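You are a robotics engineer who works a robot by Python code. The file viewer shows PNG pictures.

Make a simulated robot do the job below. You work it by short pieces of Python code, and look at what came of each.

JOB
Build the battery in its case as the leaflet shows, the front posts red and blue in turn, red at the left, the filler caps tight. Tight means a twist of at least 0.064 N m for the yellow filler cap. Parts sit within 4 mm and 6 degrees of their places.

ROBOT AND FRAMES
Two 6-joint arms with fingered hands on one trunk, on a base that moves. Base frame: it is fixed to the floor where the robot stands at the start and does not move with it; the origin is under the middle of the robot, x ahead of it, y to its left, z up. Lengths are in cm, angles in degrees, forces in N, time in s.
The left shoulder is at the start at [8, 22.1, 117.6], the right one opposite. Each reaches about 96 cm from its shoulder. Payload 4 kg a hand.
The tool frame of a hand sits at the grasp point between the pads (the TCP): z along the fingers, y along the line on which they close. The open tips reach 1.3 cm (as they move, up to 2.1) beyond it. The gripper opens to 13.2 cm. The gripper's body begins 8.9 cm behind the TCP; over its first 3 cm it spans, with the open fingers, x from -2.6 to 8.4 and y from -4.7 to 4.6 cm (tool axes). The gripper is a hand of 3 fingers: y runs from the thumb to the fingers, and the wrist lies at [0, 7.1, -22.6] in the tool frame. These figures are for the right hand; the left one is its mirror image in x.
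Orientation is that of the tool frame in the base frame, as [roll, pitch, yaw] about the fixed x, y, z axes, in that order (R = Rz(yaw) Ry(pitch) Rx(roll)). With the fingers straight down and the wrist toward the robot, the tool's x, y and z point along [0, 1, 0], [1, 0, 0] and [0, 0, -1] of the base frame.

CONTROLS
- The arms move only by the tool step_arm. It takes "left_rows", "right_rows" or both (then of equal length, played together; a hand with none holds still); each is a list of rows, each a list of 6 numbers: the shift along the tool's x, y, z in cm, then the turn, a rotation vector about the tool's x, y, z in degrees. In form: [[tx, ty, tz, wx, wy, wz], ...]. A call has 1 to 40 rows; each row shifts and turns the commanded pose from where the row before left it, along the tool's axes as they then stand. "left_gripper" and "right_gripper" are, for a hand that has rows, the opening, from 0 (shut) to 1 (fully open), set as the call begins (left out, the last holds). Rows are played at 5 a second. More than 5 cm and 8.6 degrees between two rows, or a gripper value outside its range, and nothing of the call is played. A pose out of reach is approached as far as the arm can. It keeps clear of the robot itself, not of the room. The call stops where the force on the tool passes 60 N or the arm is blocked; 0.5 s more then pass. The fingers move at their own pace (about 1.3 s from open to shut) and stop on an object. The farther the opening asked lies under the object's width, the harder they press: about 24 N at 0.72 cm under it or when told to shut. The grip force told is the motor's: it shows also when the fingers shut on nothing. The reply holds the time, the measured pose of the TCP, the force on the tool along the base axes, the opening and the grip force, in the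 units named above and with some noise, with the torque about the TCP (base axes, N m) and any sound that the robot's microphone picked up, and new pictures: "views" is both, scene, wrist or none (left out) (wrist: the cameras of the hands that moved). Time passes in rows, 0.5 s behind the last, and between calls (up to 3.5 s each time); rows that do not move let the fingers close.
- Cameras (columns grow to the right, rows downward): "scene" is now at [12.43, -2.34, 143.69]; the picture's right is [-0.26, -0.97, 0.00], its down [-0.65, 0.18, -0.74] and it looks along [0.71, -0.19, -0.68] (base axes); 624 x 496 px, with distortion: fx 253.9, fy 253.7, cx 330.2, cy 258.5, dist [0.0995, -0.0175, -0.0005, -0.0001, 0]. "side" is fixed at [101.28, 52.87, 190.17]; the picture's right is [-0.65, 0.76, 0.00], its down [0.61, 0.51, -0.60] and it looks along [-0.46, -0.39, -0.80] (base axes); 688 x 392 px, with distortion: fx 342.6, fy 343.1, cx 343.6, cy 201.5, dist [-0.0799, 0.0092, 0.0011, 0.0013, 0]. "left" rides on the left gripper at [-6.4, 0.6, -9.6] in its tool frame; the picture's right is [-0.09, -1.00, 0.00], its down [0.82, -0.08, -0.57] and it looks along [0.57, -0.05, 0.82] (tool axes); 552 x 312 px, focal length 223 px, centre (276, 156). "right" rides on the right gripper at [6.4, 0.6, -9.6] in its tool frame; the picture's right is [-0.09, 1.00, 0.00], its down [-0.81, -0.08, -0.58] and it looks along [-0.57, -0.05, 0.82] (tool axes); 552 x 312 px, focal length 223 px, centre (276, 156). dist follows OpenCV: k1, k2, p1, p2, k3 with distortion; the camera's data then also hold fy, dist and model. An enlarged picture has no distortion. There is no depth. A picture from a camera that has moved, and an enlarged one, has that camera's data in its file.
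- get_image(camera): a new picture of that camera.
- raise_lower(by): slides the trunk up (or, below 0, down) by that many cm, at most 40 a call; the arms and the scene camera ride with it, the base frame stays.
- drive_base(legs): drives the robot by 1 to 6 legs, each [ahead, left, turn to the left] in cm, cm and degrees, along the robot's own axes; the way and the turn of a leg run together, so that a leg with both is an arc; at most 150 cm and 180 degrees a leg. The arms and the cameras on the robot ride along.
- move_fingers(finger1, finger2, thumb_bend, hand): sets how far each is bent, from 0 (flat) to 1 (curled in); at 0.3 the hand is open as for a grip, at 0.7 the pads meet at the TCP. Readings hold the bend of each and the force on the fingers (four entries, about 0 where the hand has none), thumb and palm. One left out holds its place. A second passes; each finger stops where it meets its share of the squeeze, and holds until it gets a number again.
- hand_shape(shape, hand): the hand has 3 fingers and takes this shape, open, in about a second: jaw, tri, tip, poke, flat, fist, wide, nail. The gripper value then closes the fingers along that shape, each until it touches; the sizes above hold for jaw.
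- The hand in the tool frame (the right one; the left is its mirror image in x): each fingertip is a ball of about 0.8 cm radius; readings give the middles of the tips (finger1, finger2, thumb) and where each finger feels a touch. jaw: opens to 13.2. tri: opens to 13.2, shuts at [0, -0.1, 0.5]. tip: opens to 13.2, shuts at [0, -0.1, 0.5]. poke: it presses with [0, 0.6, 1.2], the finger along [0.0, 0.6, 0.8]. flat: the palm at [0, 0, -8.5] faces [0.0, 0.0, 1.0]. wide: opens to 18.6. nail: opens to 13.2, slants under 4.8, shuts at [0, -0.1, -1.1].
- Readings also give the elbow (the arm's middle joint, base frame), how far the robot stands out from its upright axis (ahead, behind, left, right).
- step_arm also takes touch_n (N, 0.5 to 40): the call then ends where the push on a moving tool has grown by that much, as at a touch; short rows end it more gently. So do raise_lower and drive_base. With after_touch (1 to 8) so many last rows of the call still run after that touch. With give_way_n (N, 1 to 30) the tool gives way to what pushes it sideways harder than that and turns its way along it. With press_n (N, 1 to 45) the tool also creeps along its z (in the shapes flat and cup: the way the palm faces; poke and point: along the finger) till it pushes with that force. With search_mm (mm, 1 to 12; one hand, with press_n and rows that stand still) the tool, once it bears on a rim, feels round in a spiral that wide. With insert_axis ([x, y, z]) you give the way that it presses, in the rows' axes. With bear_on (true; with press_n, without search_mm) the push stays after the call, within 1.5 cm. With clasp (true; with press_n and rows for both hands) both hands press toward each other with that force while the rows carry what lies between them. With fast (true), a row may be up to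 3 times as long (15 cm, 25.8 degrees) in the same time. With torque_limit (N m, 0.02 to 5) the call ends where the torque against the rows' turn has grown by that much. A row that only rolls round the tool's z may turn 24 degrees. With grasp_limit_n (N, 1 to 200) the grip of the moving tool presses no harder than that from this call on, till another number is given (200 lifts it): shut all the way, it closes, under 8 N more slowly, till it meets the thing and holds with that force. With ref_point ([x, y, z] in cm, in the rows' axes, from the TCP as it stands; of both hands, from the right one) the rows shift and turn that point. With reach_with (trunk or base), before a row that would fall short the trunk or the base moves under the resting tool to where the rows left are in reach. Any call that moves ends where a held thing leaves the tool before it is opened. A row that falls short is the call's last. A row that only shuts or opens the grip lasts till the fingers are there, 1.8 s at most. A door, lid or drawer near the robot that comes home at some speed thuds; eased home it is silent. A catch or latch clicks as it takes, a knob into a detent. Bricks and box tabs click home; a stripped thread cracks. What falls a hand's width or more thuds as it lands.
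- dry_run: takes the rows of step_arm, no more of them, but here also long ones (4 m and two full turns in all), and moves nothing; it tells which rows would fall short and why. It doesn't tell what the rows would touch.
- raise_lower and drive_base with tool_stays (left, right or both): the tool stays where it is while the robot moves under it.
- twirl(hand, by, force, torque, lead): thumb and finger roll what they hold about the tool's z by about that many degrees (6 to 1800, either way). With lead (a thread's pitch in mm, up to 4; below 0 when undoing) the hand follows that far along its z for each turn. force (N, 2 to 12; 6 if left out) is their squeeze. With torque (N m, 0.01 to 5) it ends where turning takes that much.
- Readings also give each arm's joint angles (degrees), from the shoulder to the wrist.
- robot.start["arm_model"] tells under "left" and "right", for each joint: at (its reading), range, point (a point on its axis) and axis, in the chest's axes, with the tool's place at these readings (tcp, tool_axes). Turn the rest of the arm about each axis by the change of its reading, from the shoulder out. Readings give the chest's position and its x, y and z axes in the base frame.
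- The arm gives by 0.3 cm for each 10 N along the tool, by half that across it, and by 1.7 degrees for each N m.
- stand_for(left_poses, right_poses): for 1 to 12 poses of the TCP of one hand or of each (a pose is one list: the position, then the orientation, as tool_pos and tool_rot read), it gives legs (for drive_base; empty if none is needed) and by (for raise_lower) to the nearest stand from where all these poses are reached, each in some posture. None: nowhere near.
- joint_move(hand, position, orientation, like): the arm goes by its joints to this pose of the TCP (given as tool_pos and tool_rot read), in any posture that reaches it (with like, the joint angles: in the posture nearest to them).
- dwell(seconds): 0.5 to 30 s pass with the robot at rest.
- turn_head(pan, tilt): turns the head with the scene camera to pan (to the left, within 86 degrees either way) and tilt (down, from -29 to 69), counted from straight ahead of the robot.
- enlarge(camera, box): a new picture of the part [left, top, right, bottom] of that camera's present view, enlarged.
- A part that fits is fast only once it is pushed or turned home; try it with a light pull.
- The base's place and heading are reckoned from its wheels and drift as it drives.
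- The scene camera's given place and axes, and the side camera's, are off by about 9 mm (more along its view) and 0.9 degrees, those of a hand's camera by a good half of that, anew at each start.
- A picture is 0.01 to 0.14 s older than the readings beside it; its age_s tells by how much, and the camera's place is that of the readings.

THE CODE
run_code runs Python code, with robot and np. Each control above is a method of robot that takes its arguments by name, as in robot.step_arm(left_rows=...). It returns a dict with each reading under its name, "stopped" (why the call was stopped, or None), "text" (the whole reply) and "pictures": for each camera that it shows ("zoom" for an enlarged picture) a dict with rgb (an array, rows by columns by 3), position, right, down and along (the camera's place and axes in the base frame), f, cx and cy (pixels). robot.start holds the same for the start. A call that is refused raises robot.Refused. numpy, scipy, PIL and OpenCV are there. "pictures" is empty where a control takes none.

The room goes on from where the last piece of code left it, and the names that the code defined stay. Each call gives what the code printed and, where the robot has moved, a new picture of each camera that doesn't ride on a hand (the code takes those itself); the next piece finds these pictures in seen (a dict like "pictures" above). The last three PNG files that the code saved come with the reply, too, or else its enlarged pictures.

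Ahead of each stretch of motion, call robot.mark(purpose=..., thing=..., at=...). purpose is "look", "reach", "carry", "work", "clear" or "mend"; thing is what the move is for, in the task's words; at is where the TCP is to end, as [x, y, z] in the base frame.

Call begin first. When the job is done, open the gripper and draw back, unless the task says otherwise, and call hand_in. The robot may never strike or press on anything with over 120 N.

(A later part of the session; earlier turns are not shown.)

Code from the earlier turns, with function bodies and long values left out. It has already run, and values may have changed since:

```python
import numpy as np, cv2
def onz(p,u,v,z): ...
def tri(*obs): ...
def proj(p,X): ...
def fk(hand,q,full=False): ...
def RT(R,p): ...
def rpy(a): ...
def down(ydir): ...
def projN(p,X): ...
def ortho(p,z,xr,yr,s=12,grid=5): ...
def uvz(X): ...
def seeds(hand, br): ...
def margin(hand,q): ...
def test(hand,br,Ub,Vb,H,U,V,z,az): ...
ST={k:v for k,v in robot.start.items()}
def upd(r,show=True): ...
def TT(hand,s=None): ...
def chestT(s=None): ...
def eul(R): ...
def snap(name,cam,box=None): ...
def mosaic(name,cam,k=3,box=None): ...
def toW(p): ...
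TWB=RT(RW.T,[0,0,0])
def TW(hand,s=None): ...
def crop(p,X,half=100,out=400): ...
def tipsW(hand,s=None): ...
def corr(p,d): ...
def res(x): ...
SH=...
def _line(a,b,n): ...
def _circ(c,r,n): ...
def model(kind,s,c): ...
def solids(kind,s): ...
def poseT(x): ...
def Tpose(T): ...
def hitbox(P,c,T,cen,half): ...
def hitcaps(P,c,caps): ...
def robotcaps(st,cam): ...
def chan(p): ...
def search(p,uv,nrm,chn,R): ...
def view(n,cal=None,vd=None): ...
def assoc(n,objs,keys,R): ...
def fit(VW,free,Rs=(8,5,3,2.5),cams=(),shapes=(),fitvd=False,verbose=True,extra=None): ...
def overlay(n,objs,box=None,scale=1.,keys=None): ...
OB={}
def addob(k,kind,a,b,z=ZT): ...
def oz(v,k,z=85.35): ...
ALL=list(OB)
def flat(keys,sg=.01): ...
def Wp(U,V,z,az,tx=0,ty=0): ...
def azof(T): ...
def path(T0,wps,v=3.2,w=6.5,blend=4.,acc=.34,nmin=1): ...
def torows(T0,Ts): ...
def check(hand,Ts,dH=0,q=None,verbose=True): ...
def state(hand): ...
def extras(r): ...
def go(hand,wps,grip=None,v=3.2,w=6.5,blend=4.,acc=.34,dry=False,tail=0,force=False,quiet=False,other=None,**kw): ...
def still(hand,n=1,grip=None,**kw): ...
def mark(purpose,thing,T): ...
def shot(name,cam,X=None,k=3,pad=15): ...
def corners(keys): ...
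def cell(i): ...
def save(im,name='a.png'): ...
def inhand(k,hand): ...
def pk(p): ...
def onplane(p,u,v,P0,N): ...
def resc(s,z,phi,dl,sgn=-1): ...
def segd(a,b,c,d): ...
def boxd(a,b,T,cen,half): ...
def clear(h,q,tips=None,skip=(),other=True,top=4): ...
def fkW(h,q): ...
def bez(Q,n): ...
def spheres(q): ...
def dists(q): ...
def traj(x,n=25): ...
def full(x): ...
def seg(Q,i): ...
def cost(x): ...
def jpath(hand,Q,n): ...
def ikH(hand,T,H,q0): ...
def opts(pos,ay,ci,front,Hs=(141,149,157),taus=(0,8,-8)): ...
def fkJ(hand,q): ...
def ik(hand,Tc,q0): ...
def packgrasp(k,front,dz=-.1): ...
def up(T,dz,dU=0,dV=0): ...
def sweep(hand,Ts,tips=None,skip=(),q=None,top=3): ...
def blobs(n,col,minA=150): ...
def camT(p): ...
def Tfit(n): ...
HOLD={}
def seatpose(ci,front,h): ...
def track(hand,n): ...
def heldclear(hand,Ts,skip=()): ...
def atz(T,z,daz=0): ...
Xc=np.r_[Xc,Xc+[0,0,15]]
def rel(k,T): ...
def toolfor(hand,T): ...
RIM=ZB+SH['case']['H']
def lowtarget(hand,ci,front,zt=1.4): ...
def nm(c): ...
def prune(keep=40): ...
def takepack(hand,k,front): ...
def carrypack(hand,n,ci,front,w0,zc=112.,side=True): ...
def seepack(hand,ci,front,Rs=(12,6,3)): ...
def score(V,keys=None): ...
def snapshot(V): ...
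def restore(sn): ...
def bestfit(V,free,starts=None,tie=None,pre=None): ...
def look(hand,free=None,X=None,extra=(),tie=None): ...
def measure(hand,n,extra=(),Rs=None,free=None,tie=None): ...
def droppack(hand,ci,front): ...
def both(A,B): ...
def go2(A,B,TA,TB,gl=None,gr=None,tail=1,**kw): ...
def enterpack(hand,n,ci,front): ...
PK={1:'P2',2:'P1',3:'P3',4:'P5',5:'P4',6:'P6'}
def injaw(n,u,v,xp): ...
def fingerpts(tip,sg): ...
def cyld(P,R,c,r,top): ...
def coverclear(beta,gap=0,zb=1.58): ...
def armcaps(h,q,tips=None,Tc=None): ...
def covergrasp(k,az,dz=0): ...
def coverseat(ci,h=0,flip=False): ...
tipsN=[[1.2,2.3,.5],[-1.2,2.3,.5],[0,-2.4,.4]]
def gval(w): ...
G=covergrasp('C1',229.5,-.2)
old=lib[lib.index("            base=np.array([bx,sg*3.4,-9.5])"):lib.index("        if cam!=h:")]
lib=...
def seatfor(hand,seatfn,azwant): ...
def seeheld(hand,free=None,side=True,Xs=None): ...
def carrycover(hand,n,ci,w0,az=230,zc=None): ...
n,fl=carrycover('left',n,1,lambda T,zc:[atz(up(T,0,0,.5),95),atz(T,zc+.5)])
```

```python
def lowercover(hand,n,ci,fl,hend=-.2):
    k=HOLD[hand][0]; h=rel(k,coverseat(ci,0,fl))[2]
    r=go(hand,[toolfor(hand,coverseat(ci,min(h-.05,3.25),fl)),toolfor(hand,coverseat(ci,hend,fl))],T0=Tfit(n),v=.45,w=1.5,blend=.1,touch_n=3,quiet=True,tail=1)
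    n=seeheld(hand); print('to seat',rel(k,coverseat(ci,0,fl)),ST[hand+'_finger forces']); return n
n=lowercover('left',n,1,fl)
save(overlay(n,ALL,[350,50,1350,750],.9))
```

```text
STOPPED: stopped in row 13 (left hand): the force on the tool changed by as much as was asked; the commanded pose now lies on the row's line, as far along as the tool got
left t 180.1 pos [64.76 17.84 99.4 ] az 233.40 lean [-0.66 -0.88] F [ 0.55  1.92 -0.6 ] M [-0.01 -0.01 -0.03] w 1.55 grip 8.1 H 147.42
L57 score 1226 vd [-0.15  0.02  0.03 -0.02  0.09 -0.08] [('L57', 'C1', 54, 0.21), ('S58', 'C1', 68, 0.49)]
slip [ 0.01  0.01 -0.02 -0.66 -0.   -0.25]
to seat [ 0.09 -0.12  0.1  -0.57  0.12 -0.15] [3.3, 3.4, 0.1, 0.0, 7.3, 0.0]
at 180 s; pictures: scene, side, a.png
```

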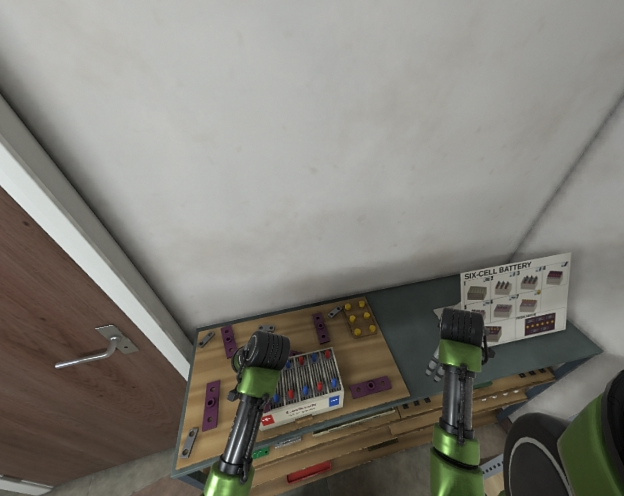

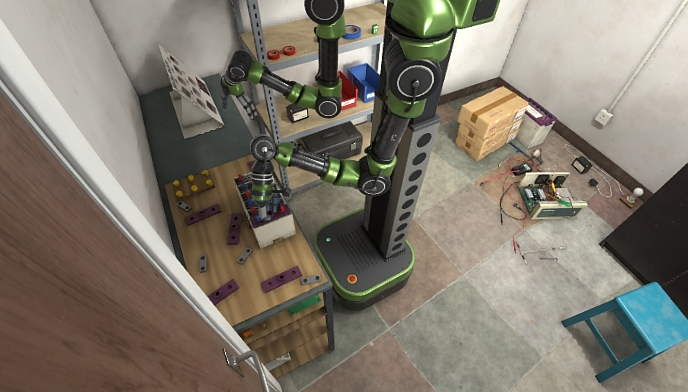

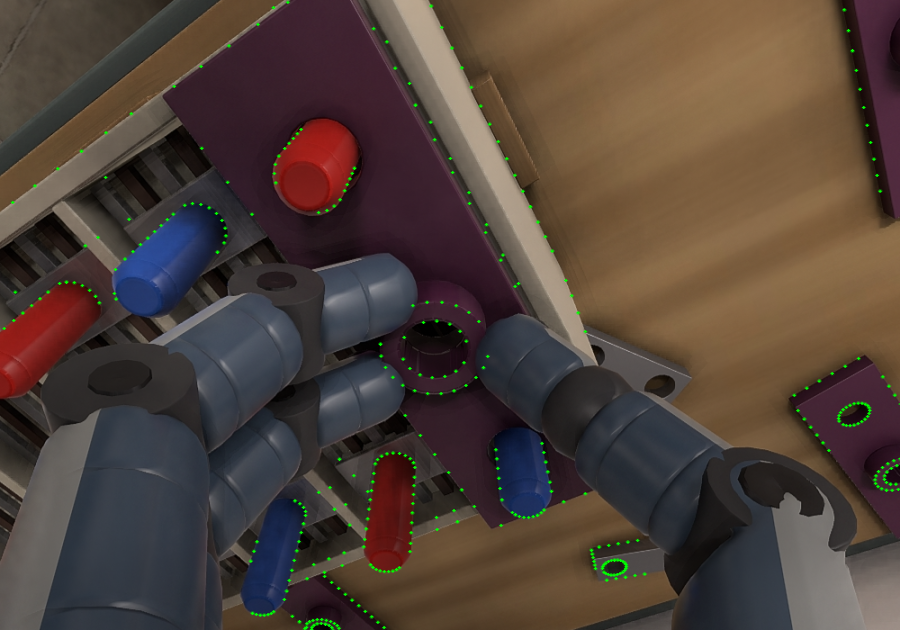

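```python
def coverseat(ci,h=0,flip=False):
    C=cell(ci); d=np.linalg.inv(C)@np.r_[OB[PK[ci]]['x'][:3],1]; o=np.sign(d[:2])*np.maximum(np.abs(d[:2])-.04,0)
    return C@poseT([o[0],o[1],SH['case']['H']+h,0,0,180 if flip else 0])
print(rel('C1',coverseat(1,0,fl)))
mark('work','cell cover',TW('left'))
T0=Tfit(n); d=T0[:3,:3].T@np.array([-.07,.18,0])
r=upd(robot.step_arm(left_rows=[[d[0],d[1],0,0,0,0]]+[[0.]*6]*3,press_n=15)); extras(r); state('left'); print(ST.get('left_mean force'),ST['left_finger forces'],ST['left_fingertips'])
n=seeheld('left'); print('to seat',rel('C1',coverseat(1,0,fl)))
save(overlay(n,ALL,[350,50,1350,750],.7))
```

```text
[ 0.05 -0.16  0.1  -0.57  0.12 -0.05]
left t 181.1 pos [64.79 17.96 99.38] az 233.50 lean [-0.23 -0.82] F [ 0.24  0.2  16.2 ] M [ 0.11 -0.09  0.01] w 1.7 grip 7.7 H 147.57
[0.55, -0.49, 14.66] [5.5, 7.6, 0.0, 0.0, 17.1, 0.0] [[-1.18, 1.41, 0.51], [1.16, 1.46, 0.56], [0.04, -1.56, 0.33]]
L59 score 1219 vd [-0.13 -0.18  0.03  0.08  0.02 -0.11] [('L59', 'C1', 53, 0.17), ('S60', 'C1', 68, 0.51)]
slip [-0.06 -0.06  0.07  0.34  0.49 -0.1 ]
to seat [ 0.06 -0.16  0.08 -0.15  0.14 -0.09]
at 181 s; pictures: scene, side, a.png
```

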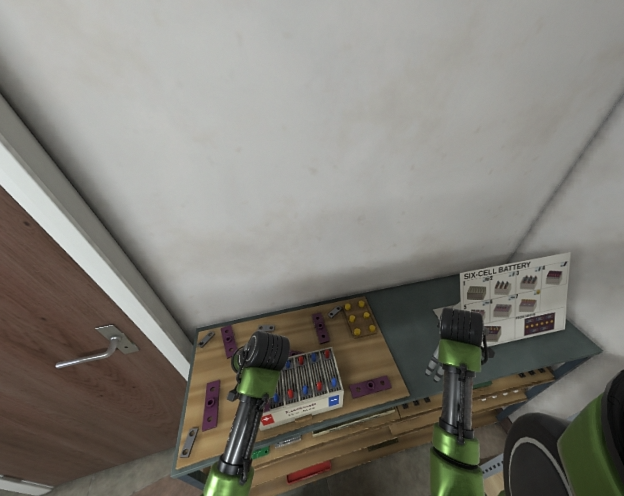

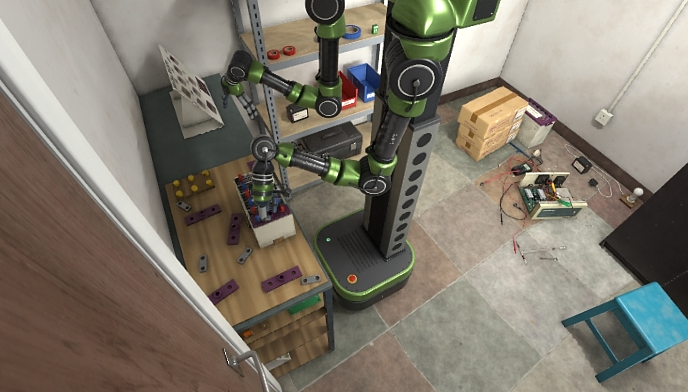

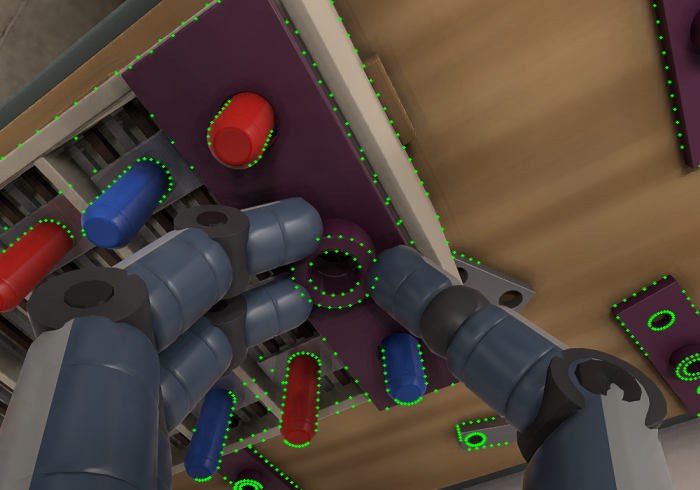

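```python
r=upd(robot.step_arm(left_rows=[[0,0,-.35,0,0,0],[0,0,-.35,0,0,0],[0.]*6,[0.]*6],touch_n=None) if False else robot.step_arm(left_rows=[[0,0,-.35,0,0,0],[0,0,-.35,0,0,0],[0.]*6,[0.]*6])); extras(r); state('left'); print(ST.get('left_mean force'),ST['left_finger forces'])
n=seeheld('left'); print('to seat',rel('C1',coverseat(1,0,fl)))
save(overlay(n,ALL,[350,50,1350,750],.7))
```

```text
left t 181.9 pos [64.61 18.09 99.48] az 233.40 lean [-0.74 -0.82] F [-0.21 -0.29  0.7 ] M [-0.01 -0.04 -0.02] w 1.65 grip 7.5 H 147.50
[0.61, -0.19, 1.12] [3.8, 3.6, 0.1, 0.0, 7.6, 0.1]
L61 score 1215 vd [-0.16  0.11 -0.04  0.    0.05  0.  ] [('L61', 'C1', 66, 0.33), ('S62', 'C1', 64, 0.4)]
slip [ 0.04  0.03 -0.05 -0.26 -0.42 -0.77]
to seat [-0.07 -0.    0.1  -0.53  0.13 -0.94]
at 182 s; pictures: scene, side, a.png
```

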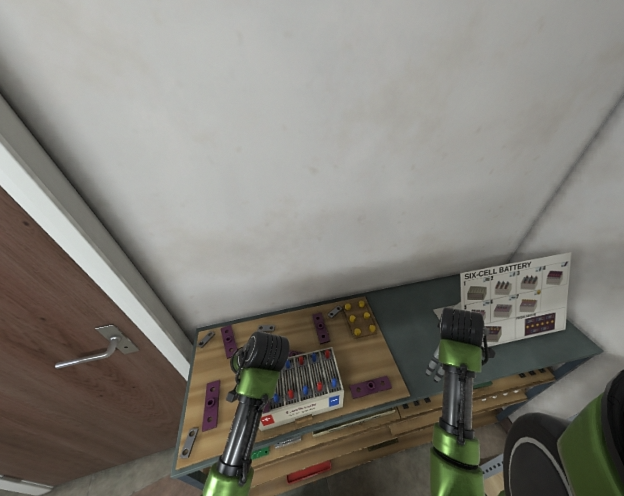

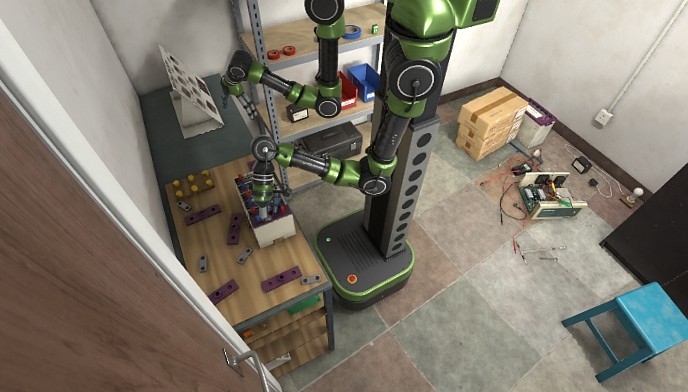

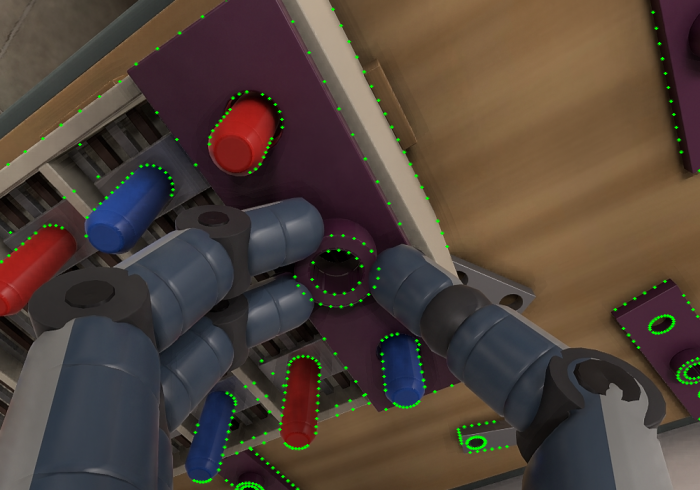

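```python
def release(hand,what,w):
    mark('clear',what,up(TW(hand),4)); still(hand,1,grip=gval(w)); return HOLD.pop(hand)[0]
def reachcover(hand,k,az,mid,zc=103.3,T0=None,v=3.2):
    G=covergrasp(k,az); T0=TW(hand) if T0 is None else T0; w=[atz(T0,zc)]+mid+[atz(G,zc),up(G,1.7)]; bl=[1.8]+[5]*len(mid)+[3.5]
    Ts=go(hand,w,T0=T0,blend=bl,v=v,dry=True); sweep(hand,Ts[2:],tipsN,skip=(k,),top=4)
    mark('reach','cell cover',G); go(hand,w,T0=T0,blend=bl,v=v,tail=1,grip=gval(3.4),quiet=True)
def takecover(hand,k,az):
    n=look(hand,{k:[0,1,5]}); print('off',Tpose(np.linalg.inv(covergrasp(k,az))@Tfit(n))); G=covergrasp(k,az,-.25)
    go(hand,[up(G,1.55),G],T0=Tfit(n),v=.45,blend=.2,touch_n=2.5,quiet=True,tail=1)
    still(hand,1,grip=0.,grasp_limit_n=8); print(ST[hand+'_fingertips'],ST[hand+'_finger forces'],ST.get(hand+'_touch'))
    n=look(hand,{k:[0,1,5]}); HOLD[hand]=(k,np.linalg.inv(Tfit(n))@poseT(OB[k]['x'])); print('in hand',Tpose(HOLD[hand][1])); return n
release('left','cell cover',2.9); OB['C1']['x'][2:5]=[RIM+.06,0,0]
reachcover('left','C2',230.5,[])
n=takecover('left','C2',230.5)
save(overlay(n,ALL,[350,50,1350,750],.7))
```

```text
left t 183.3 pos [64.62 18.08 99.47] az 233.40 lean [-0.74 -0.82] F [-0.15 -0.17  0.6 ] M [ 0.   -0.03  0.01] w 3.11 grip 0.0 H 147.51
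  check left n 13 err 0.00@10 margin 6.4 elbow z 110 step 5 end [  -3.   -1.   99.  -32.  -75. -125.]
  clear [(2.5, 'f1', 'table', 10), (2.7, 'f1', 'P2', 0), (2.8, 'f0', 'C1', 0), (5.9, 'f0', 'case', 2)]
left t 186.3 pos [68.96 34.35 88.85] az 230.70 lean [ 0.15 -0.13] F [0.24 0.2  0.5 ] M [ 0.   -0.01  0.01] w 3.46 grip 0.1 H 147.51
L63 score 254 vd [-0.03 -0.04  0.06  0.02 -0.02 -0.08] [('L63', 'C2', 101, 0.32)]
off [ 0.05  0.03 -1.45 -0.02  0.27 -0.23]
left t 187.9 pos [68.95 34.18 87.33] az 230.10 lean [-0.29  0.12] F [-0.05  0.41 -0.4 ] M [-0.02 -0.02 -0.01] w 3.46 grip 0.0 H 147.51
left t 189.6 pos [68.94 34.18 87.32] az 230.10 lean [-0.36  0.04] F [ 0.47 -0.68 -0.4 ] M [ 0.04 -0.01  0.02] w 1.67 grip 4.8 H 147.51
[[-1.13, 1.27, 0.49], [1.23, 1.41, 0.51], [-0.02, -1.77, 0.38]] [1.1, 2.0, 0.0, 0.0, 3.2, 0.0] [[-0.85, 0.64, 0.49], [0.82, 0.96, 0.52], [0.22, -1.07, 0.53]]
L64 score 171 vd [-0.07  0.08 -0.06 -0.06 -0.06 -0.08] [('L64', 'C2', 99, 0.36)]
in hand [  -0.04    0.01    2.04 -179.84    0.26  -39.52]
at 190 s; pictures: scene, side, a.png
```

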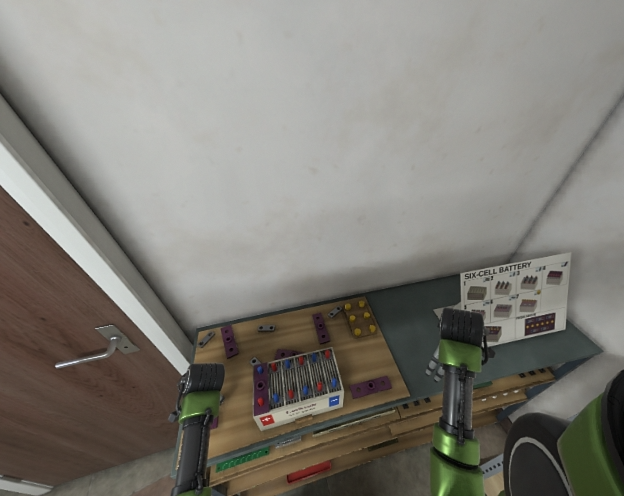

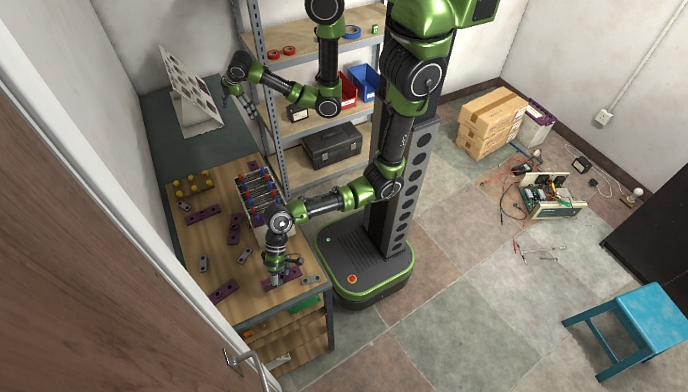

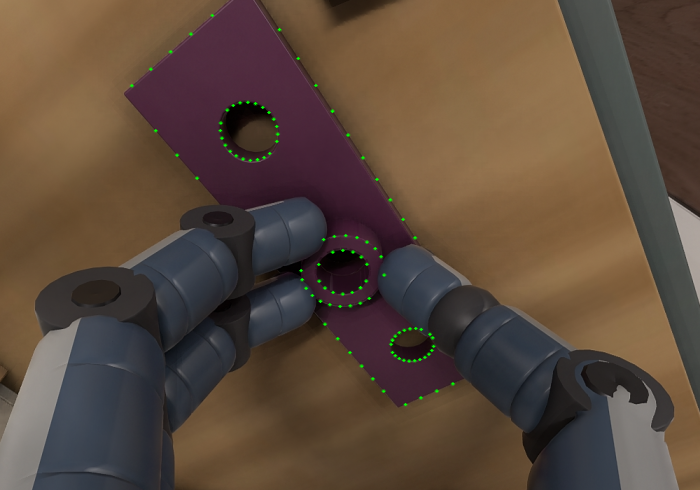

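```python
n,fl=carrycover('left',n,2,lambda T,zc:[atz(T,94),atz(up(T,0,-1,-4),zc+.7)])
if np.abs(rel('C2',coverseat(2,0,fl))[:2]).max()<.5: n=lowercover('left',n,2,fl,-.3)
save(overlay(n,ALL,[350,50,1350,750],.7))
```

```text
check left n 14 err 0.00@5 margin 4.5 elbow z 110 step 5 end [ -34.    8.  114.  -42. -109. -116.]
  held [(0.5, 'P1', 13), (1.4, 'L1', 0), (1.5, 'P2', 13), (1.5, 'P3', 13)]
  clear [(1.7, 'f1', 'table', 0), (2.0, 'f0', 'P1', 13), (2.7, 'f2', 'C1', 13)]
left t 193.3 pos [ 64.56  13.73 102.44] az 229.70 lean [-0.22  0.05] F [-0.14 -1.02 -0.5 ] M [ 0.01 -0.05  0.02] w 1.51 grip 5.8 H 147.51
[1.7, 3.1, 0.0, 0.1, 4.3, 0.0]
L65 score 1306 vd [ 0.09 -0.05 -0.16  0.02  0.1  -0.05] [('L65', 'C2', 94, 0.48), ('S66', 'C2', 91, 0.42)]
slip [-0.05  0.03 -0.06  1.26  1.64 -2.26]
to seat [ 0.03 -0.18  3.09  1.54  1.47 -1.97]
STOPPED: stopped in row 13 (left hand): the force on the tool changed by as much as was asked; the commanded pose now lies on the row's line, as far along as the tool got
left t 196.5 pos [64.42 13.89 99.55] az 231.79 lean [ 1.46 -1.53] F [0.19 0.61 0.9 ] M [ 0.   -0.01  0.02] w 1.56 grip 6.6 H 147.50
L67 score 1201 vd [-0.2   0.1   0.16  0.01  0.01 -0.1 ] [('L67', 'C2', 53, 0.18), ('S68', 'C2', 41, 0.4)]
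slip [-0.02 -0.02  0.01 -0.24  0.19 -0.84]
to seat [-0.04  0.01  0.08 -0.15  0.06 -0.8 ] [2.3, 3.9, 0.0, 0.0, 6.2, 0.0]
at 196 s; pictures: scene, side, a.png
```

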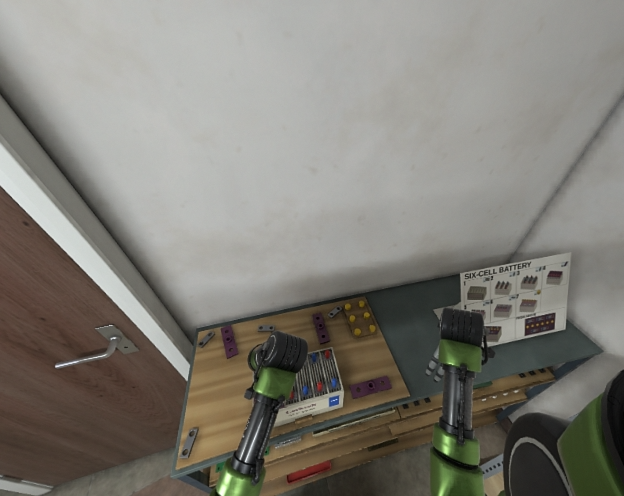

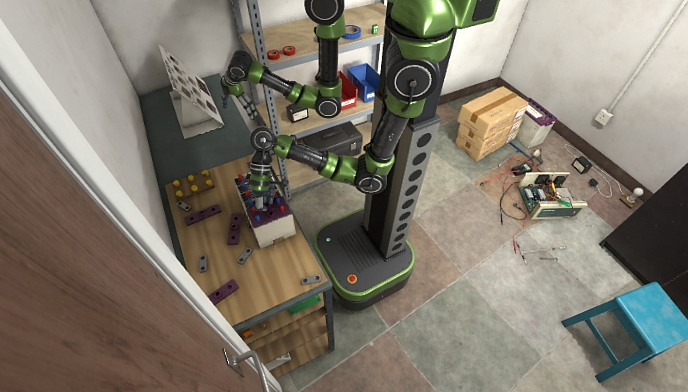

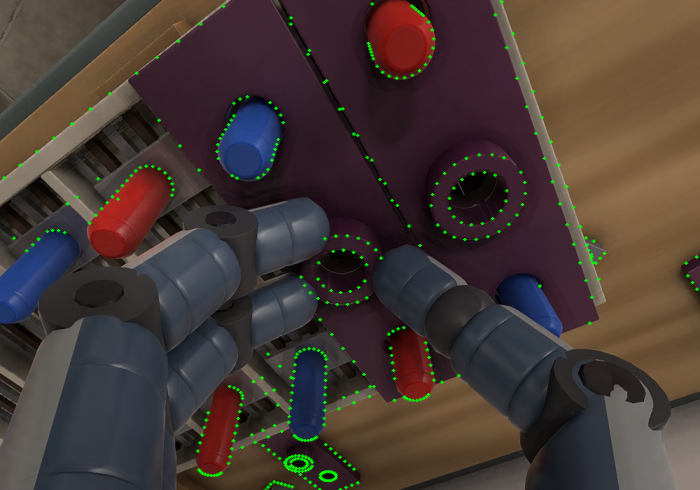

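```python
def takecover(hand,k,az):
    n=look(hand,{k:[0,1,5]}); print('off',Tpose(np.linalg.inv(covergrasp(k,az))@Tfit(n))); G=covergrasp(k,az,-.45); h=Tfit(n)[2,3]-G[2,3]
    go(hand,[up(G,h-.2),G],T0=Tfit(n),v=.4,blend=.2,touch_n=2.5,quiet=True,tail=1)
    still(hand,1,grip=0.,grasp_limit_n=9); print(ST[hand+'_fingertips'],ST[hand+'_finger forces'],ST.get(hand+'_touch'))
    n=look(hand,{k:[0,1,5]}); HOLD[hand]=(k,np.linalg.inv(Tfit(n))@poseT(OB[k]['x'])); print('in hand',Tpose(HOLD[hand][1])); return n
def carrycover(hand,n,ci,w0,az=230,zc=None):
    k=HOLD[hand][0]; fl=seatfor(hand,lambda f:coverseat(ci,0,f),az); Th=toolfor(hand,coverseat(ci,3.65,fl)); zc=zc or Th[2,3]+1.0
    T0=Tfit(n); w=w0(T0,zc)+[atz(Th,zc),Th]; bl=[3]*(len(w)-2)+[1.2]
    Ts=go(hand,w,T0=T0,v=3,w=5.5,blend=bl,dry=True); heldclear(hand,Ts); sweep(hand,Ts,skip=(k,))
    mark('carry','cell cover',Th); go(hand,w,T0=T0,v=3,w=5.5,blend=bl,tail=1,acc=.3,quiet=True); print(ST[hand+'_finger forces'])
    n=seeheld(hand); print('to seat',rel(k,coverseat(ci,0,fl))); return n,fl
release('left','cell cover',2.9); OB['C2']['x'][2:5]=[RIM+.06,0,0]
reachcover('left','C3',242.7,[])
n=takecover('left','C3',242.7)
save(overlay(n,ALL,[350,50,1350,750],.7))
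```

```text
left t 197.6 pos [64.39 13.85 99.5 ] az 231.69 lean [ 1.52 -1.46] F [ 1.9  -0.77 -0.1 ] M [0.02 0.02 0.02] w 2.97 grip 0.2 H 147.51
  check left n 17 err 0.00@12 margin 6.2 elbow z 111 step 8 end [  -7.   40.   40.  -40.  -69. -100.]
  clear [(1.7, 'f0', 'P1', 1), (1.7, 'f2', 'P2', 0), (2.5, 'f1', 'table', 14), (2.7, 'f1', 'C2', 0)]
left t 201.5 pos [89.33 30.26 89.12] az 242.80 lean [-0.09  0.27] F [ 0.48 -0.14 -0.7 ] M [-0.02 -0.01 -0.01] w 3.44 grip 0.0 H 147.56
L69 score 167 vd [-0.06 -0.02 -0.03  0.03 -0.02 -0.1 ] [('L69', 'C3', 101, 0.34)]
off [ 0.04 -0.04 -1.69  0.05 -0.15 -0.18]
STOPPED: stopped in row 8 (left hand): the force on the tool changed by as much as was asked; the commanded pose now lies on the row's line, as far along as the tool got
left t 203.7 pos [89.55 30.35 87.41] az 242.80 lean [0.05 0.31] F [ 0.57 -0.64  2.3 ] M [ 0.04 -0.03  0.  ] w 3.25 grip 0.0 H 147.56
left t 204.5 pos [89.44 30.33 87.35] az 242.70 lean [0.   0.22] F [-0.18  0.47  3.  ] M [ 0.06 -0.04 -0.03] w 1.45 grip 0.0 H 147.56
[[-1.18, 1.48, 0.62], [1.18, 1.58, 0.66], [-0.05, -1.83, 0.45]] [0.3, 0.7, 0.1, 0.1, 3.5, 0.1] [None, [0.81, 0.94, 0.59], [0.1, -1.64, 1.08]]
L70 score 157 vd [-0.05 -0.13  0.09  0.07  0.01 -0.13] [('L70', 'C3', 103, 0.32)]
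in hand [ -0.02   0.17   2.03 179.77  -0.11 -40.17]
at 205 s; pictures: scene, side, a.png
```

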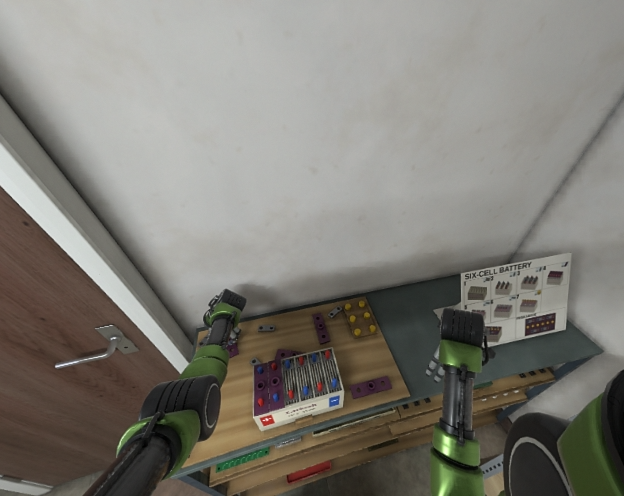

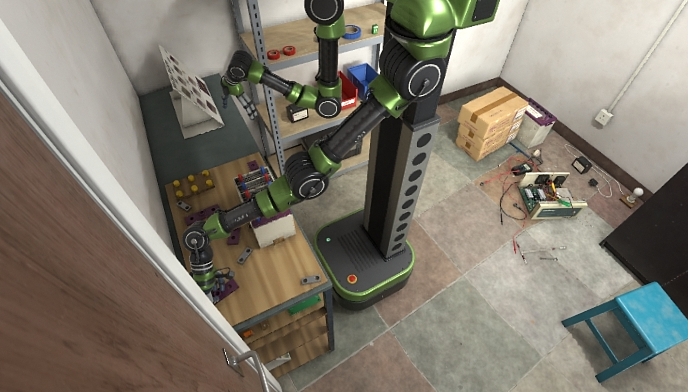

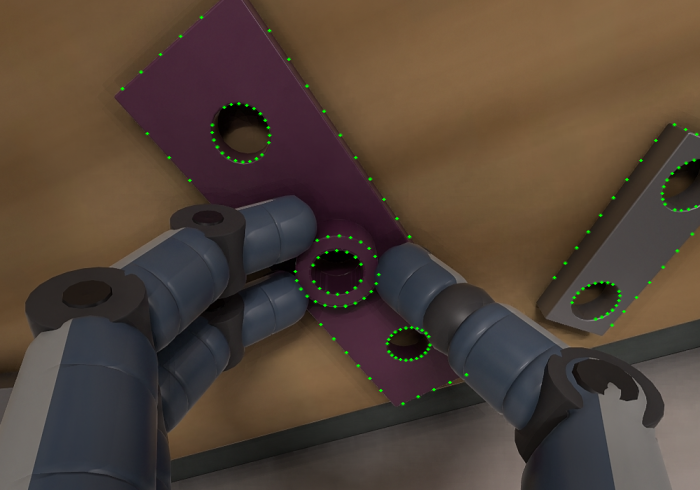

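```python
still('left',2,grip=0.); print(ST['left_fingertips'],ST['left_finger forces'],ST.get('left_touch'))
n=look('left',{'C3':[0,1,5]}); HOLD['left']=('C3',np.linalg.inv(Tfit(n))@poseT(OB['C3']['x'])); print('in hand',Tpose(HOLD['left'][1]))
save(overlay(n,ALL,[450,150,1150,650],.8))
```

```text
left t 205.4 pos [89.47 30.33 87.36] az 242.90 lean [-0.04  0.13] F [-0.17  0.15  1.2 ] M [-0.01  0.01  0.06] w 1.63 grip 6.5 H 147.55
[[-1.2, 1.33, 0.59], [1.19, 1.43, 0.4], [0.03, -1.7, 0.39]] [2.3, 3.7, 0.0, 0.0, 6.7, 0.0] [[-0.78, 0.78, 0.46], [0.88, 0.99, 0.56], [0.22, -1.12, 0.48]]
L71 score 156 vd [-0.    0.03 -0.12  0.01  0.03 -0.12] [('L71', 'C3', 96, 0.35)]
in hand [ -0.01   0.1    1.93 179.78   0.03 -40.01]
at 205 s; pictures: scene, side, a.png
```

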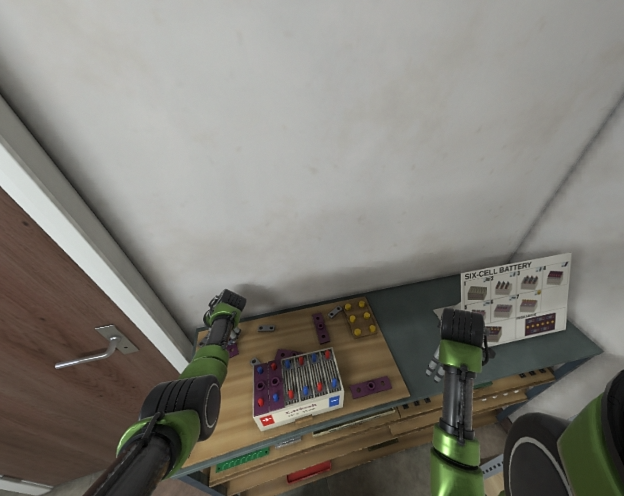

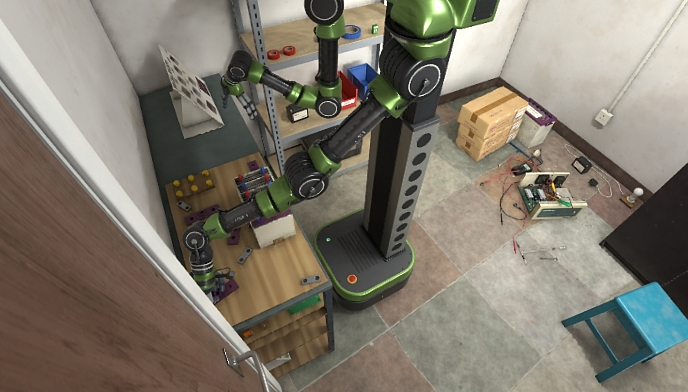

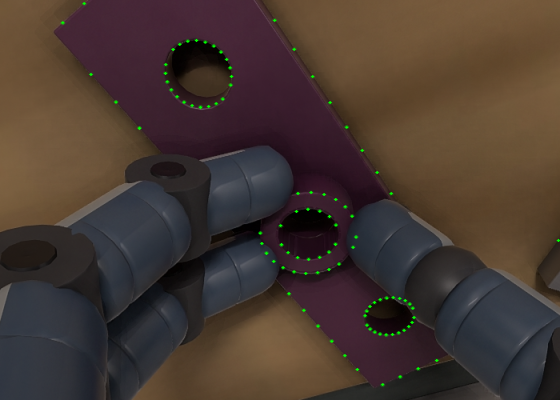

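```python
n,fl=carrycover('left',n,3,lambda T,zc:[atz(up(T,0,-.3,0),91.5),atz(up(T,0,-8,-6),zc+.7,-4)])
if np.abs(rel('C3',coverseat(3,0,fl))[:2]).max()<.5: n=lowercover('left',n,3,fl,-.3)
save(overlay(n,ALL,[350,50,1350,750],.7))
```

```text
check left n 17 err 0.00@4 margin 3.1 elbow z 111 step 10 end [ -39.   11.  109.  -44. -111. -113.]
  held [(0.8, 'P3', 16), (1.7, 'P1', 16), (1.7, 'P5', 16), (2.0, 'P2', 12)]
  clear [(1.5, 'f0', 'table', 0), (2.0, 'f0', 'P3', 16), (2.5, 'f0', 'P1', 12)]
left t 209.3 pos [ 64.14  10.27 103.03] az 228.70 lean [ 0.23 -0.2 ] F [ 0.99  0.49 -0.9 ] M [ 0.01 -0.05  0.  ] w 1.55 grip 9.6 H 147.54
[3.2, 4.7, 0.0, 0.1, 7.1, 0.1]
L72 score 1278 vd [-0.11  0.07 -0.04 -0.03 -0.06 -0.04] [('L72', 'C3', 98, 0.46), ('S73', 'C3', 89, 0.39)]
slip [-0.02 -0.01 -0.01  0.61  1.1  -3.29]
to seat [-0.28  0.15  3.74  0.18  0.77 -3.48]
STOPPED: stopped in row 13 (left hand): the force on the tool changed by as much as was asked; the commanded pose now lies on the row's line, as far along as the tool got
left t 212.5 pos [64.53 10.03 99.4 ] az 232.30 lean [ 0.9  -0.31] F [0.45 0.5  0.2 ] M [-0.03  0.03  0.02] w 1.59 grip 8.7 H 147.53
L74 score 1201 vd [-0.06 -0.01 -0.04  0.01 -0.06 -0.11] [('L74', 'C3', 52, 0.32), ('S75', 'C3', 57, 0.42)]
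slip [ 0.01 -0.    0.03 -0.48  0.   -0.4 ]
to seat [ 0.07  0.04  0.1  -0.38  0.1  -0.51] [4.0, 5.5, 0.0, 0.0, 8.1, 0.1]
at 212 s; pictures: scene, side, a.png
```

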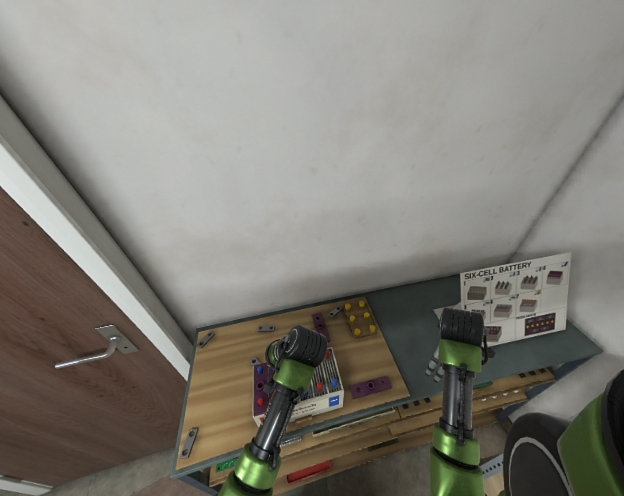

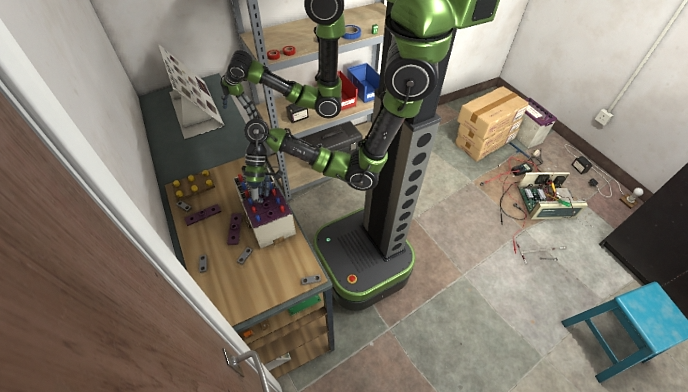

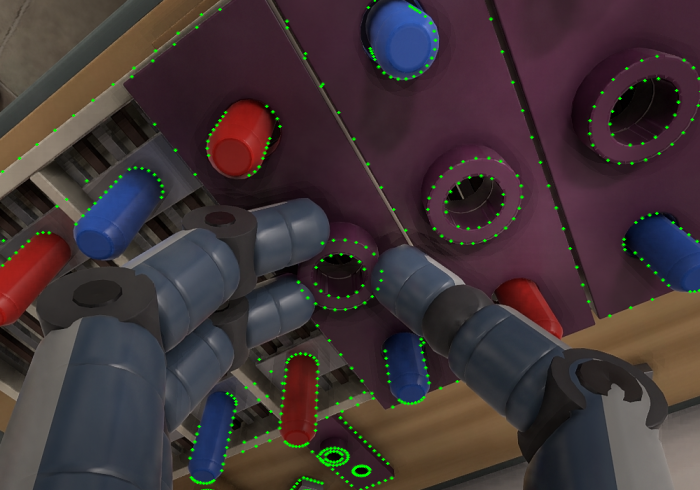

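```python
def takecover(hand,k,az):
    n=look(hand,{k:[0,1,5]}); print('off',Tpose(np.linalg.inv(covergrasp(k,az))@Tfit(n))); G=covergrasp(k,az,-.4); h=Tfit(n)[2,3]-G[2,3]
    go(hand,[up(G,h-.2),G],T0=Tfit(n),v=.4,blend=.2,touch_n=2.5,quiet=True,tail=1)
    still(hand,2,grip=0.,grasp_limit_n=9)
    if ST[hand+'_grip_force']<4: still(hand,2)
    print(ST[hand+'_fingertips'],ST[hand+'_finger forces'],ST.get(hand+'_touch'))
    n=look(hand,{k:[0,1,5]}); HOLD[hand]=(k,np.linalg.inv(Tfit(n))@poseT(OB[k]['x'])); print('in hand',Tpose(HOLD[hand][1])); return n
release('left','cell cover',2.9); OB['C3']['x'][2:5]=[RIM+.06,0,0]
reachcover('left','C6',138,[Wp(62.5,-3,104,180)],zc=103.4)
n=takecover('left','C6',138)
save(overlay(n,ALL,[350,50,1350,750],.7))
```

```text
left t 214.1 pos [64.3  10.06 99.49] az 232.20 lean [ 0.89 -0.31] F [-0.31  0.52  2.9 ] M [-0.03  0.03 -0.04] w 3.4 grip 0.0 H 147.54
  check left n 22 err 0.00@19 margin 3.4 elbow z 111 step 5 end [ -55.   18.   76.  -10.  -55. -165.]
  clear [(2.0, 'f1', 'P5', 1), (2.1, 'f1', 'P4', 4), (2.3, 'f0', 'P6', 5), (2.5, 'f1', 'P3', 0)]
left t 219.1 pos [ 60.6  -14.44  88.98] az 138.00 lean [-0.06 -0.22] F [0.55 0.53 0.4 ] M [-0.04 -0.   -0.01] w 3.48 grip 0.0 H 147.58
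L76 score 69 vd [ 0.   -0.01  0.02 -0.01  0.    0.  ] [('L76', 'C6', 98, 0.41)]
off [ 0.03  0.04 -1.56  0.04  0.29  0.01]
STOPPED: stopped in row 8 (left hand): the force on the tool changed by as much as was asked; the commanded pose now lies on the row's line, as far along as the tool got
left t 221.3 pos [ 60.79 -14.53  87.37] az 137.90 lean [0.05 0.36] F [ 0.45 -0.04  0.6 ] M [-0.01 -0.06  0.  ] w 3.5 grip 0.2 H 147.57
left t 223.1 pos [ 60.8  -14.54  87.36] az 137.90 lean [0.05 0.36] F [-0.37 -0.14  0.1 ] M [-0.01 -0.05  0.02] w 1.61 grip 6.6 H 147.58
[[-1.22, 1.24, 0.48], [1.13, 1.38, 0.53], [-0.01, -2.01, 0.42]] [1.6, 1.6, 0.1, 0.0, 3.0, 0.0] [[-0.75, 0.67, 0.51], [0.87, 0.8, 0.44], [0.16, -1.22, 0.44]]
L77 score 65 vd [ 0.   -0.01  0.02 -0.01  0.01  0.01] [('L77', 'C6', 96, 0.44)]
in hand [  0.02  -0.08   1.96 179.97  -0.36 138.94]
at 223 s; pictures: scene, side, a.png
```

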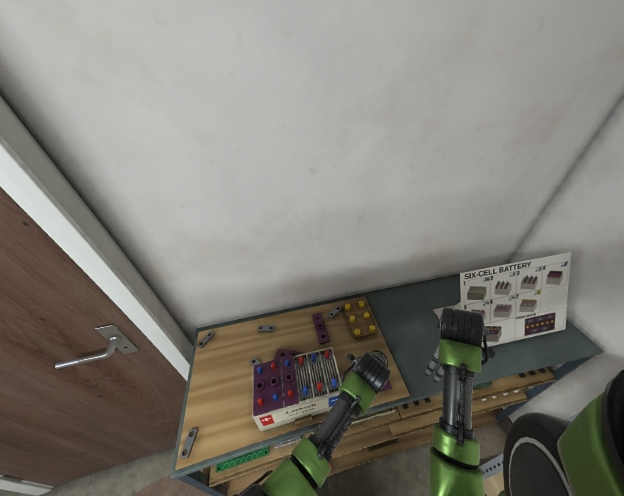

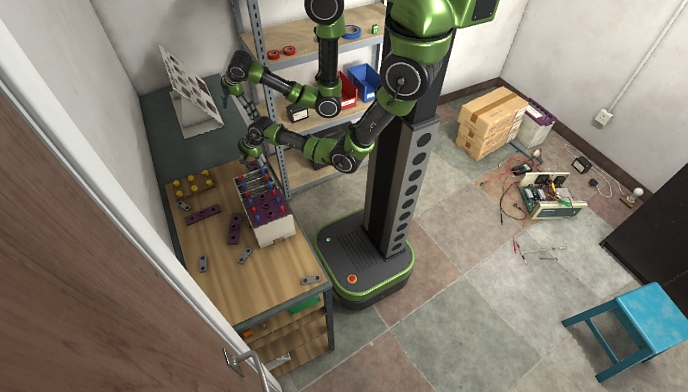

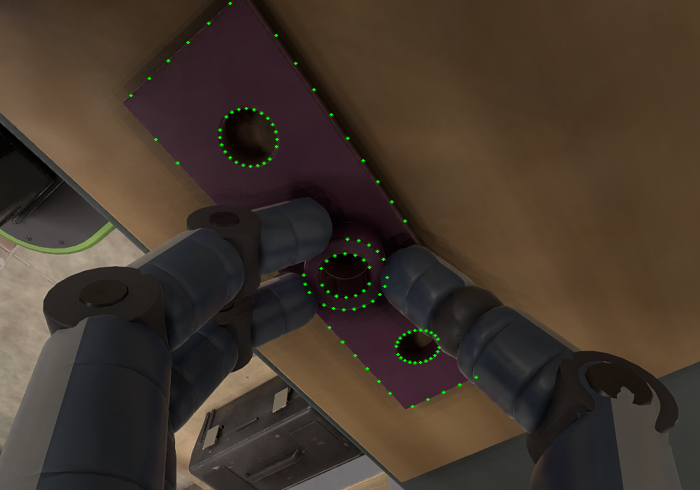

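```python
n,fl=carrycover('left',n,4,lambda T,zc:[atz(T,92,2),atz(up(T,0,.5,1),zc+.8,28)])
if np.abs(rel('C6',coverseat(4,0,fl))[:2]).max()<.5: n=lowercover('left',n,4,fl,-.3)
save(overlay(n,ALL,[350,50,1350,750],.7))
```

```text
check left n 20 err 0.00@3 margin 2.1 elbow z 112 step 6 end [ -43.   14.  105.  -43. -112. -110.]
  held [(0.8, 'P5', 19), (1.6, 'P4', 19), (1.8, 'P3', 19), (2.0, 'P6', 15)]
  clear [(1.6, 'f1', 'table', 0), (2.0, 'f0', 'P5', 19), (2.8, 'f0', 'P4', 15)]
left t 227.8 pos [ 64.38   5.89 103.12] az 227.90 lean [-0.45  0.4 ] F [0.08 0.35 0.  ] M [0.01 0.   0.01] w 1.58 grip 8.9 H 147.58
[3.8, 4.3, 0.0, 0.0, 7.3, 0.0]
L78 score 1256 vd [-0.17  0.03  0.17 -0.09  0.02  0.04] [('L78', 'C6', 89, 0.43), ('S79', 'C6', 95, 0.3)]
slip [-0.   -0.01  0.02 -0.27 -1.02 -2.85]
to seat [-0.16  0.06  3.79 -0.55 -1.2  -2.84]
STOPPED: stopped in row 12 (left hand): the force on the tool changed by as much as was asked; the commanded pose now lies on the row's line, as far along as the tool got
left t 230.8 pos [64.25  6.06 99.31] az 230.70 lean [ 0.9  -0.48] F [-1.11  0.11  0.8 ] M [0.02 0.02 0.  ] w 1.57 grip 9.2 H 147.57
L80 score 1195 vd [-0.06 -0.01  0.05 -0.01  0.06 -0.05] [('L80', 'C6', 53, 0.18), ('S81', 'C6', 61, 0.31)]
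slip [-0.   -0.01  0.04 -0.04  0.16 -0.15]
to seat [-0.1  -0.13  0.09 -0.    0.39 -0.14] [4.4, 4.6, 0.0, 0.0, 7.8, 0.1]
at 231 s; pictures: scene, side, a.png
```

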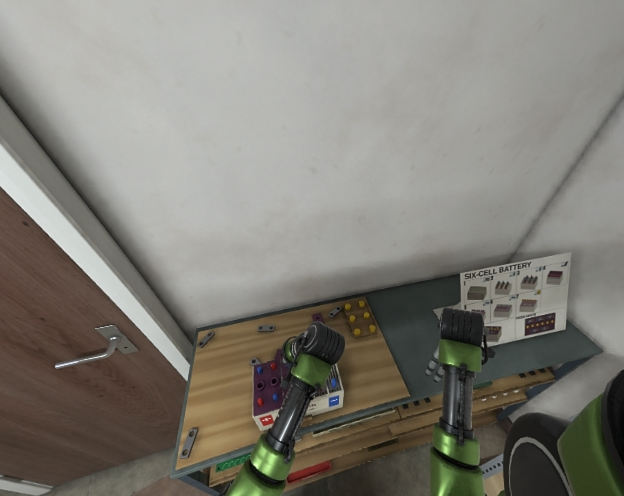

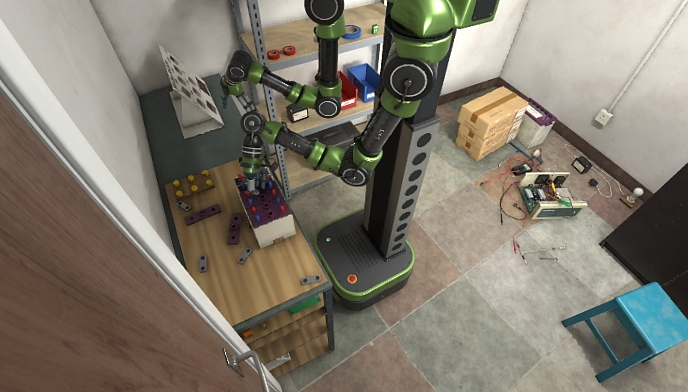

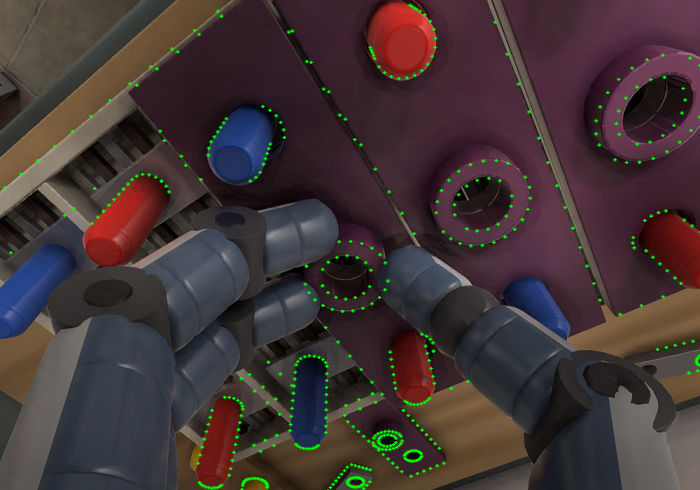

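```python
release('left','cell cover',2.9); OB['C6']['x'][2:5]=[RIM+.06,0,0]
TL=TW('left'); x=OB['L1']['x']; TLw=Wp(x[0],x[1]+1,97,255)
w=[atz(TL,103.5),Wp(63,24,104,235),TLw]
Ts=go('left',w,blend=[1.8,6],dry=True,v=3.6); sweep('left',Ts[2:],tipsN)
mark('reach','link',Wp(x[0],x[1],87,255)); go('left',w,blend=[1.8,6],v=3.6,quiet=True)
Tj=Wp(76,-12,105,232); Ci=np.linalg.inv(TWB@chestT()); qj,e=ik('right',Ci@Tj,seeds('right','B-')); q0=np.array(ST['right_joint angles']); print(q0,qj,e)
for s_ in np.linspace(0,1,9):
    q=q0+(qj-q0)*s_; print(fkW('right',q)[:3,3].round(0),clear('right',q,top=2),end=' ')
for k,az in(('C4',294),('C5',230)):
    q,e=ik('right',Ci@covergrasp(k,az),seeds('right','B-')); print('\n',k,q,clear('right',q,tipsN,skip=(k,),top=8)[3:])
for ci in(5,6):
    q,e=ik('right',Ci@Wp(*cell(ci)[:2,3],RIM+2,230),seeds('right','B-')); print(ci,q,[c for c in clear('right',q,tipsN,top=60) if c[2].startswith('o_')][:2])
```

```text
left t 232.5 pos [64.21  6.01 99.36] az 230.70 lean [ 0.9  -0.48] F [-0.34  1.16  1.3 ] M [ 0.01  0.   -0.04] w 3.44 grip 0.1 H 147.58
  check left n 13 err 0.00@9 margin 2.0 elbow z 110 step 5 end [   4.   -7.  119.  -37.  -95. -119.]
  clear [(2.2, 'f1', 'P2', 3), (2.2, 'f1', 'P3', 0), (2.3, 'f1', 'P1', 1)]
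left t 235.6 pos [60.49 40.24 96.92] az 254.80 lean [-0.05 -0.19] F [-0.88 -0.23 -0.1 ] M [ 0.01 -0.01  0.01] w 2.89 grip 0.1 H 147.59
[  29.    -5.9    0.   129.1  -17.   -86.5 -158. ] [  5.64  15.85   0.   106.17  32.79 -96.37 134.39] 1.2003151981240512e-05
[ 58. -34. 103.] [(16.4, 'f1', 'table'), (16.4, 'f0', 'table')] [ 66. -28. 104.] [(16.2, 'f2', 'table'), (18.2, 'm2', 'table')] [ 74. -25. 107.] [(16.9, 'f2', 'K1'), (17.1, 'f2', 'table')] [ 79. -24. 111.] [(16.2, 'f2', 'K1'), (16.2, 'f1', 'wall')] [ 83. -25. 112.] [(12.8, 'f0', 'wall'), (13.0, 'f1', 'wall')] [ 84. -26. 111.] [(12.0, 'f0', 'wall'), (13.2, 'f1', 'wall')] [ 82. -24. 108.] [(14.5, 'f0', 'wall'), (15.5, 'f2', 'wall')] [ 80. -19. 106.] [(15.1, 'm2', 'P6'), (15.1, 'cam', 'wall')] [ 76. -12. 105.] [(11.4, 'f2', 'case'), (11.4, 'f2', 'case')] 
 C4 [-15.16  28.36   0.    56.91  39.52 -91.68  80.79] [(1.4, 'body', 'C6'), (1.4, 'body', 'C3'), (1.6, 'body', 'case'), (1.6, 'body', 'case'), (2.3, 'm1', 'table')]

 C5 [ -3.86  27.25   0.    58.71  31.96 -59.86 124.69] [(2.3, 'm1', 'table'), (2.3, 'm0', 'table'), (2.4, 'm2', 'table'), (3.8, 'f0', 'L4'), (4.6, 'm0', 'L4')]
5 [-16.52  -2.67   0.   119.25  20.58 -82.04 150.74] []
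6 [ -9.96  -4.21   0.   120.87  24.16 -84.35 145.31] []
at 236 s; pictures: scene, side
```

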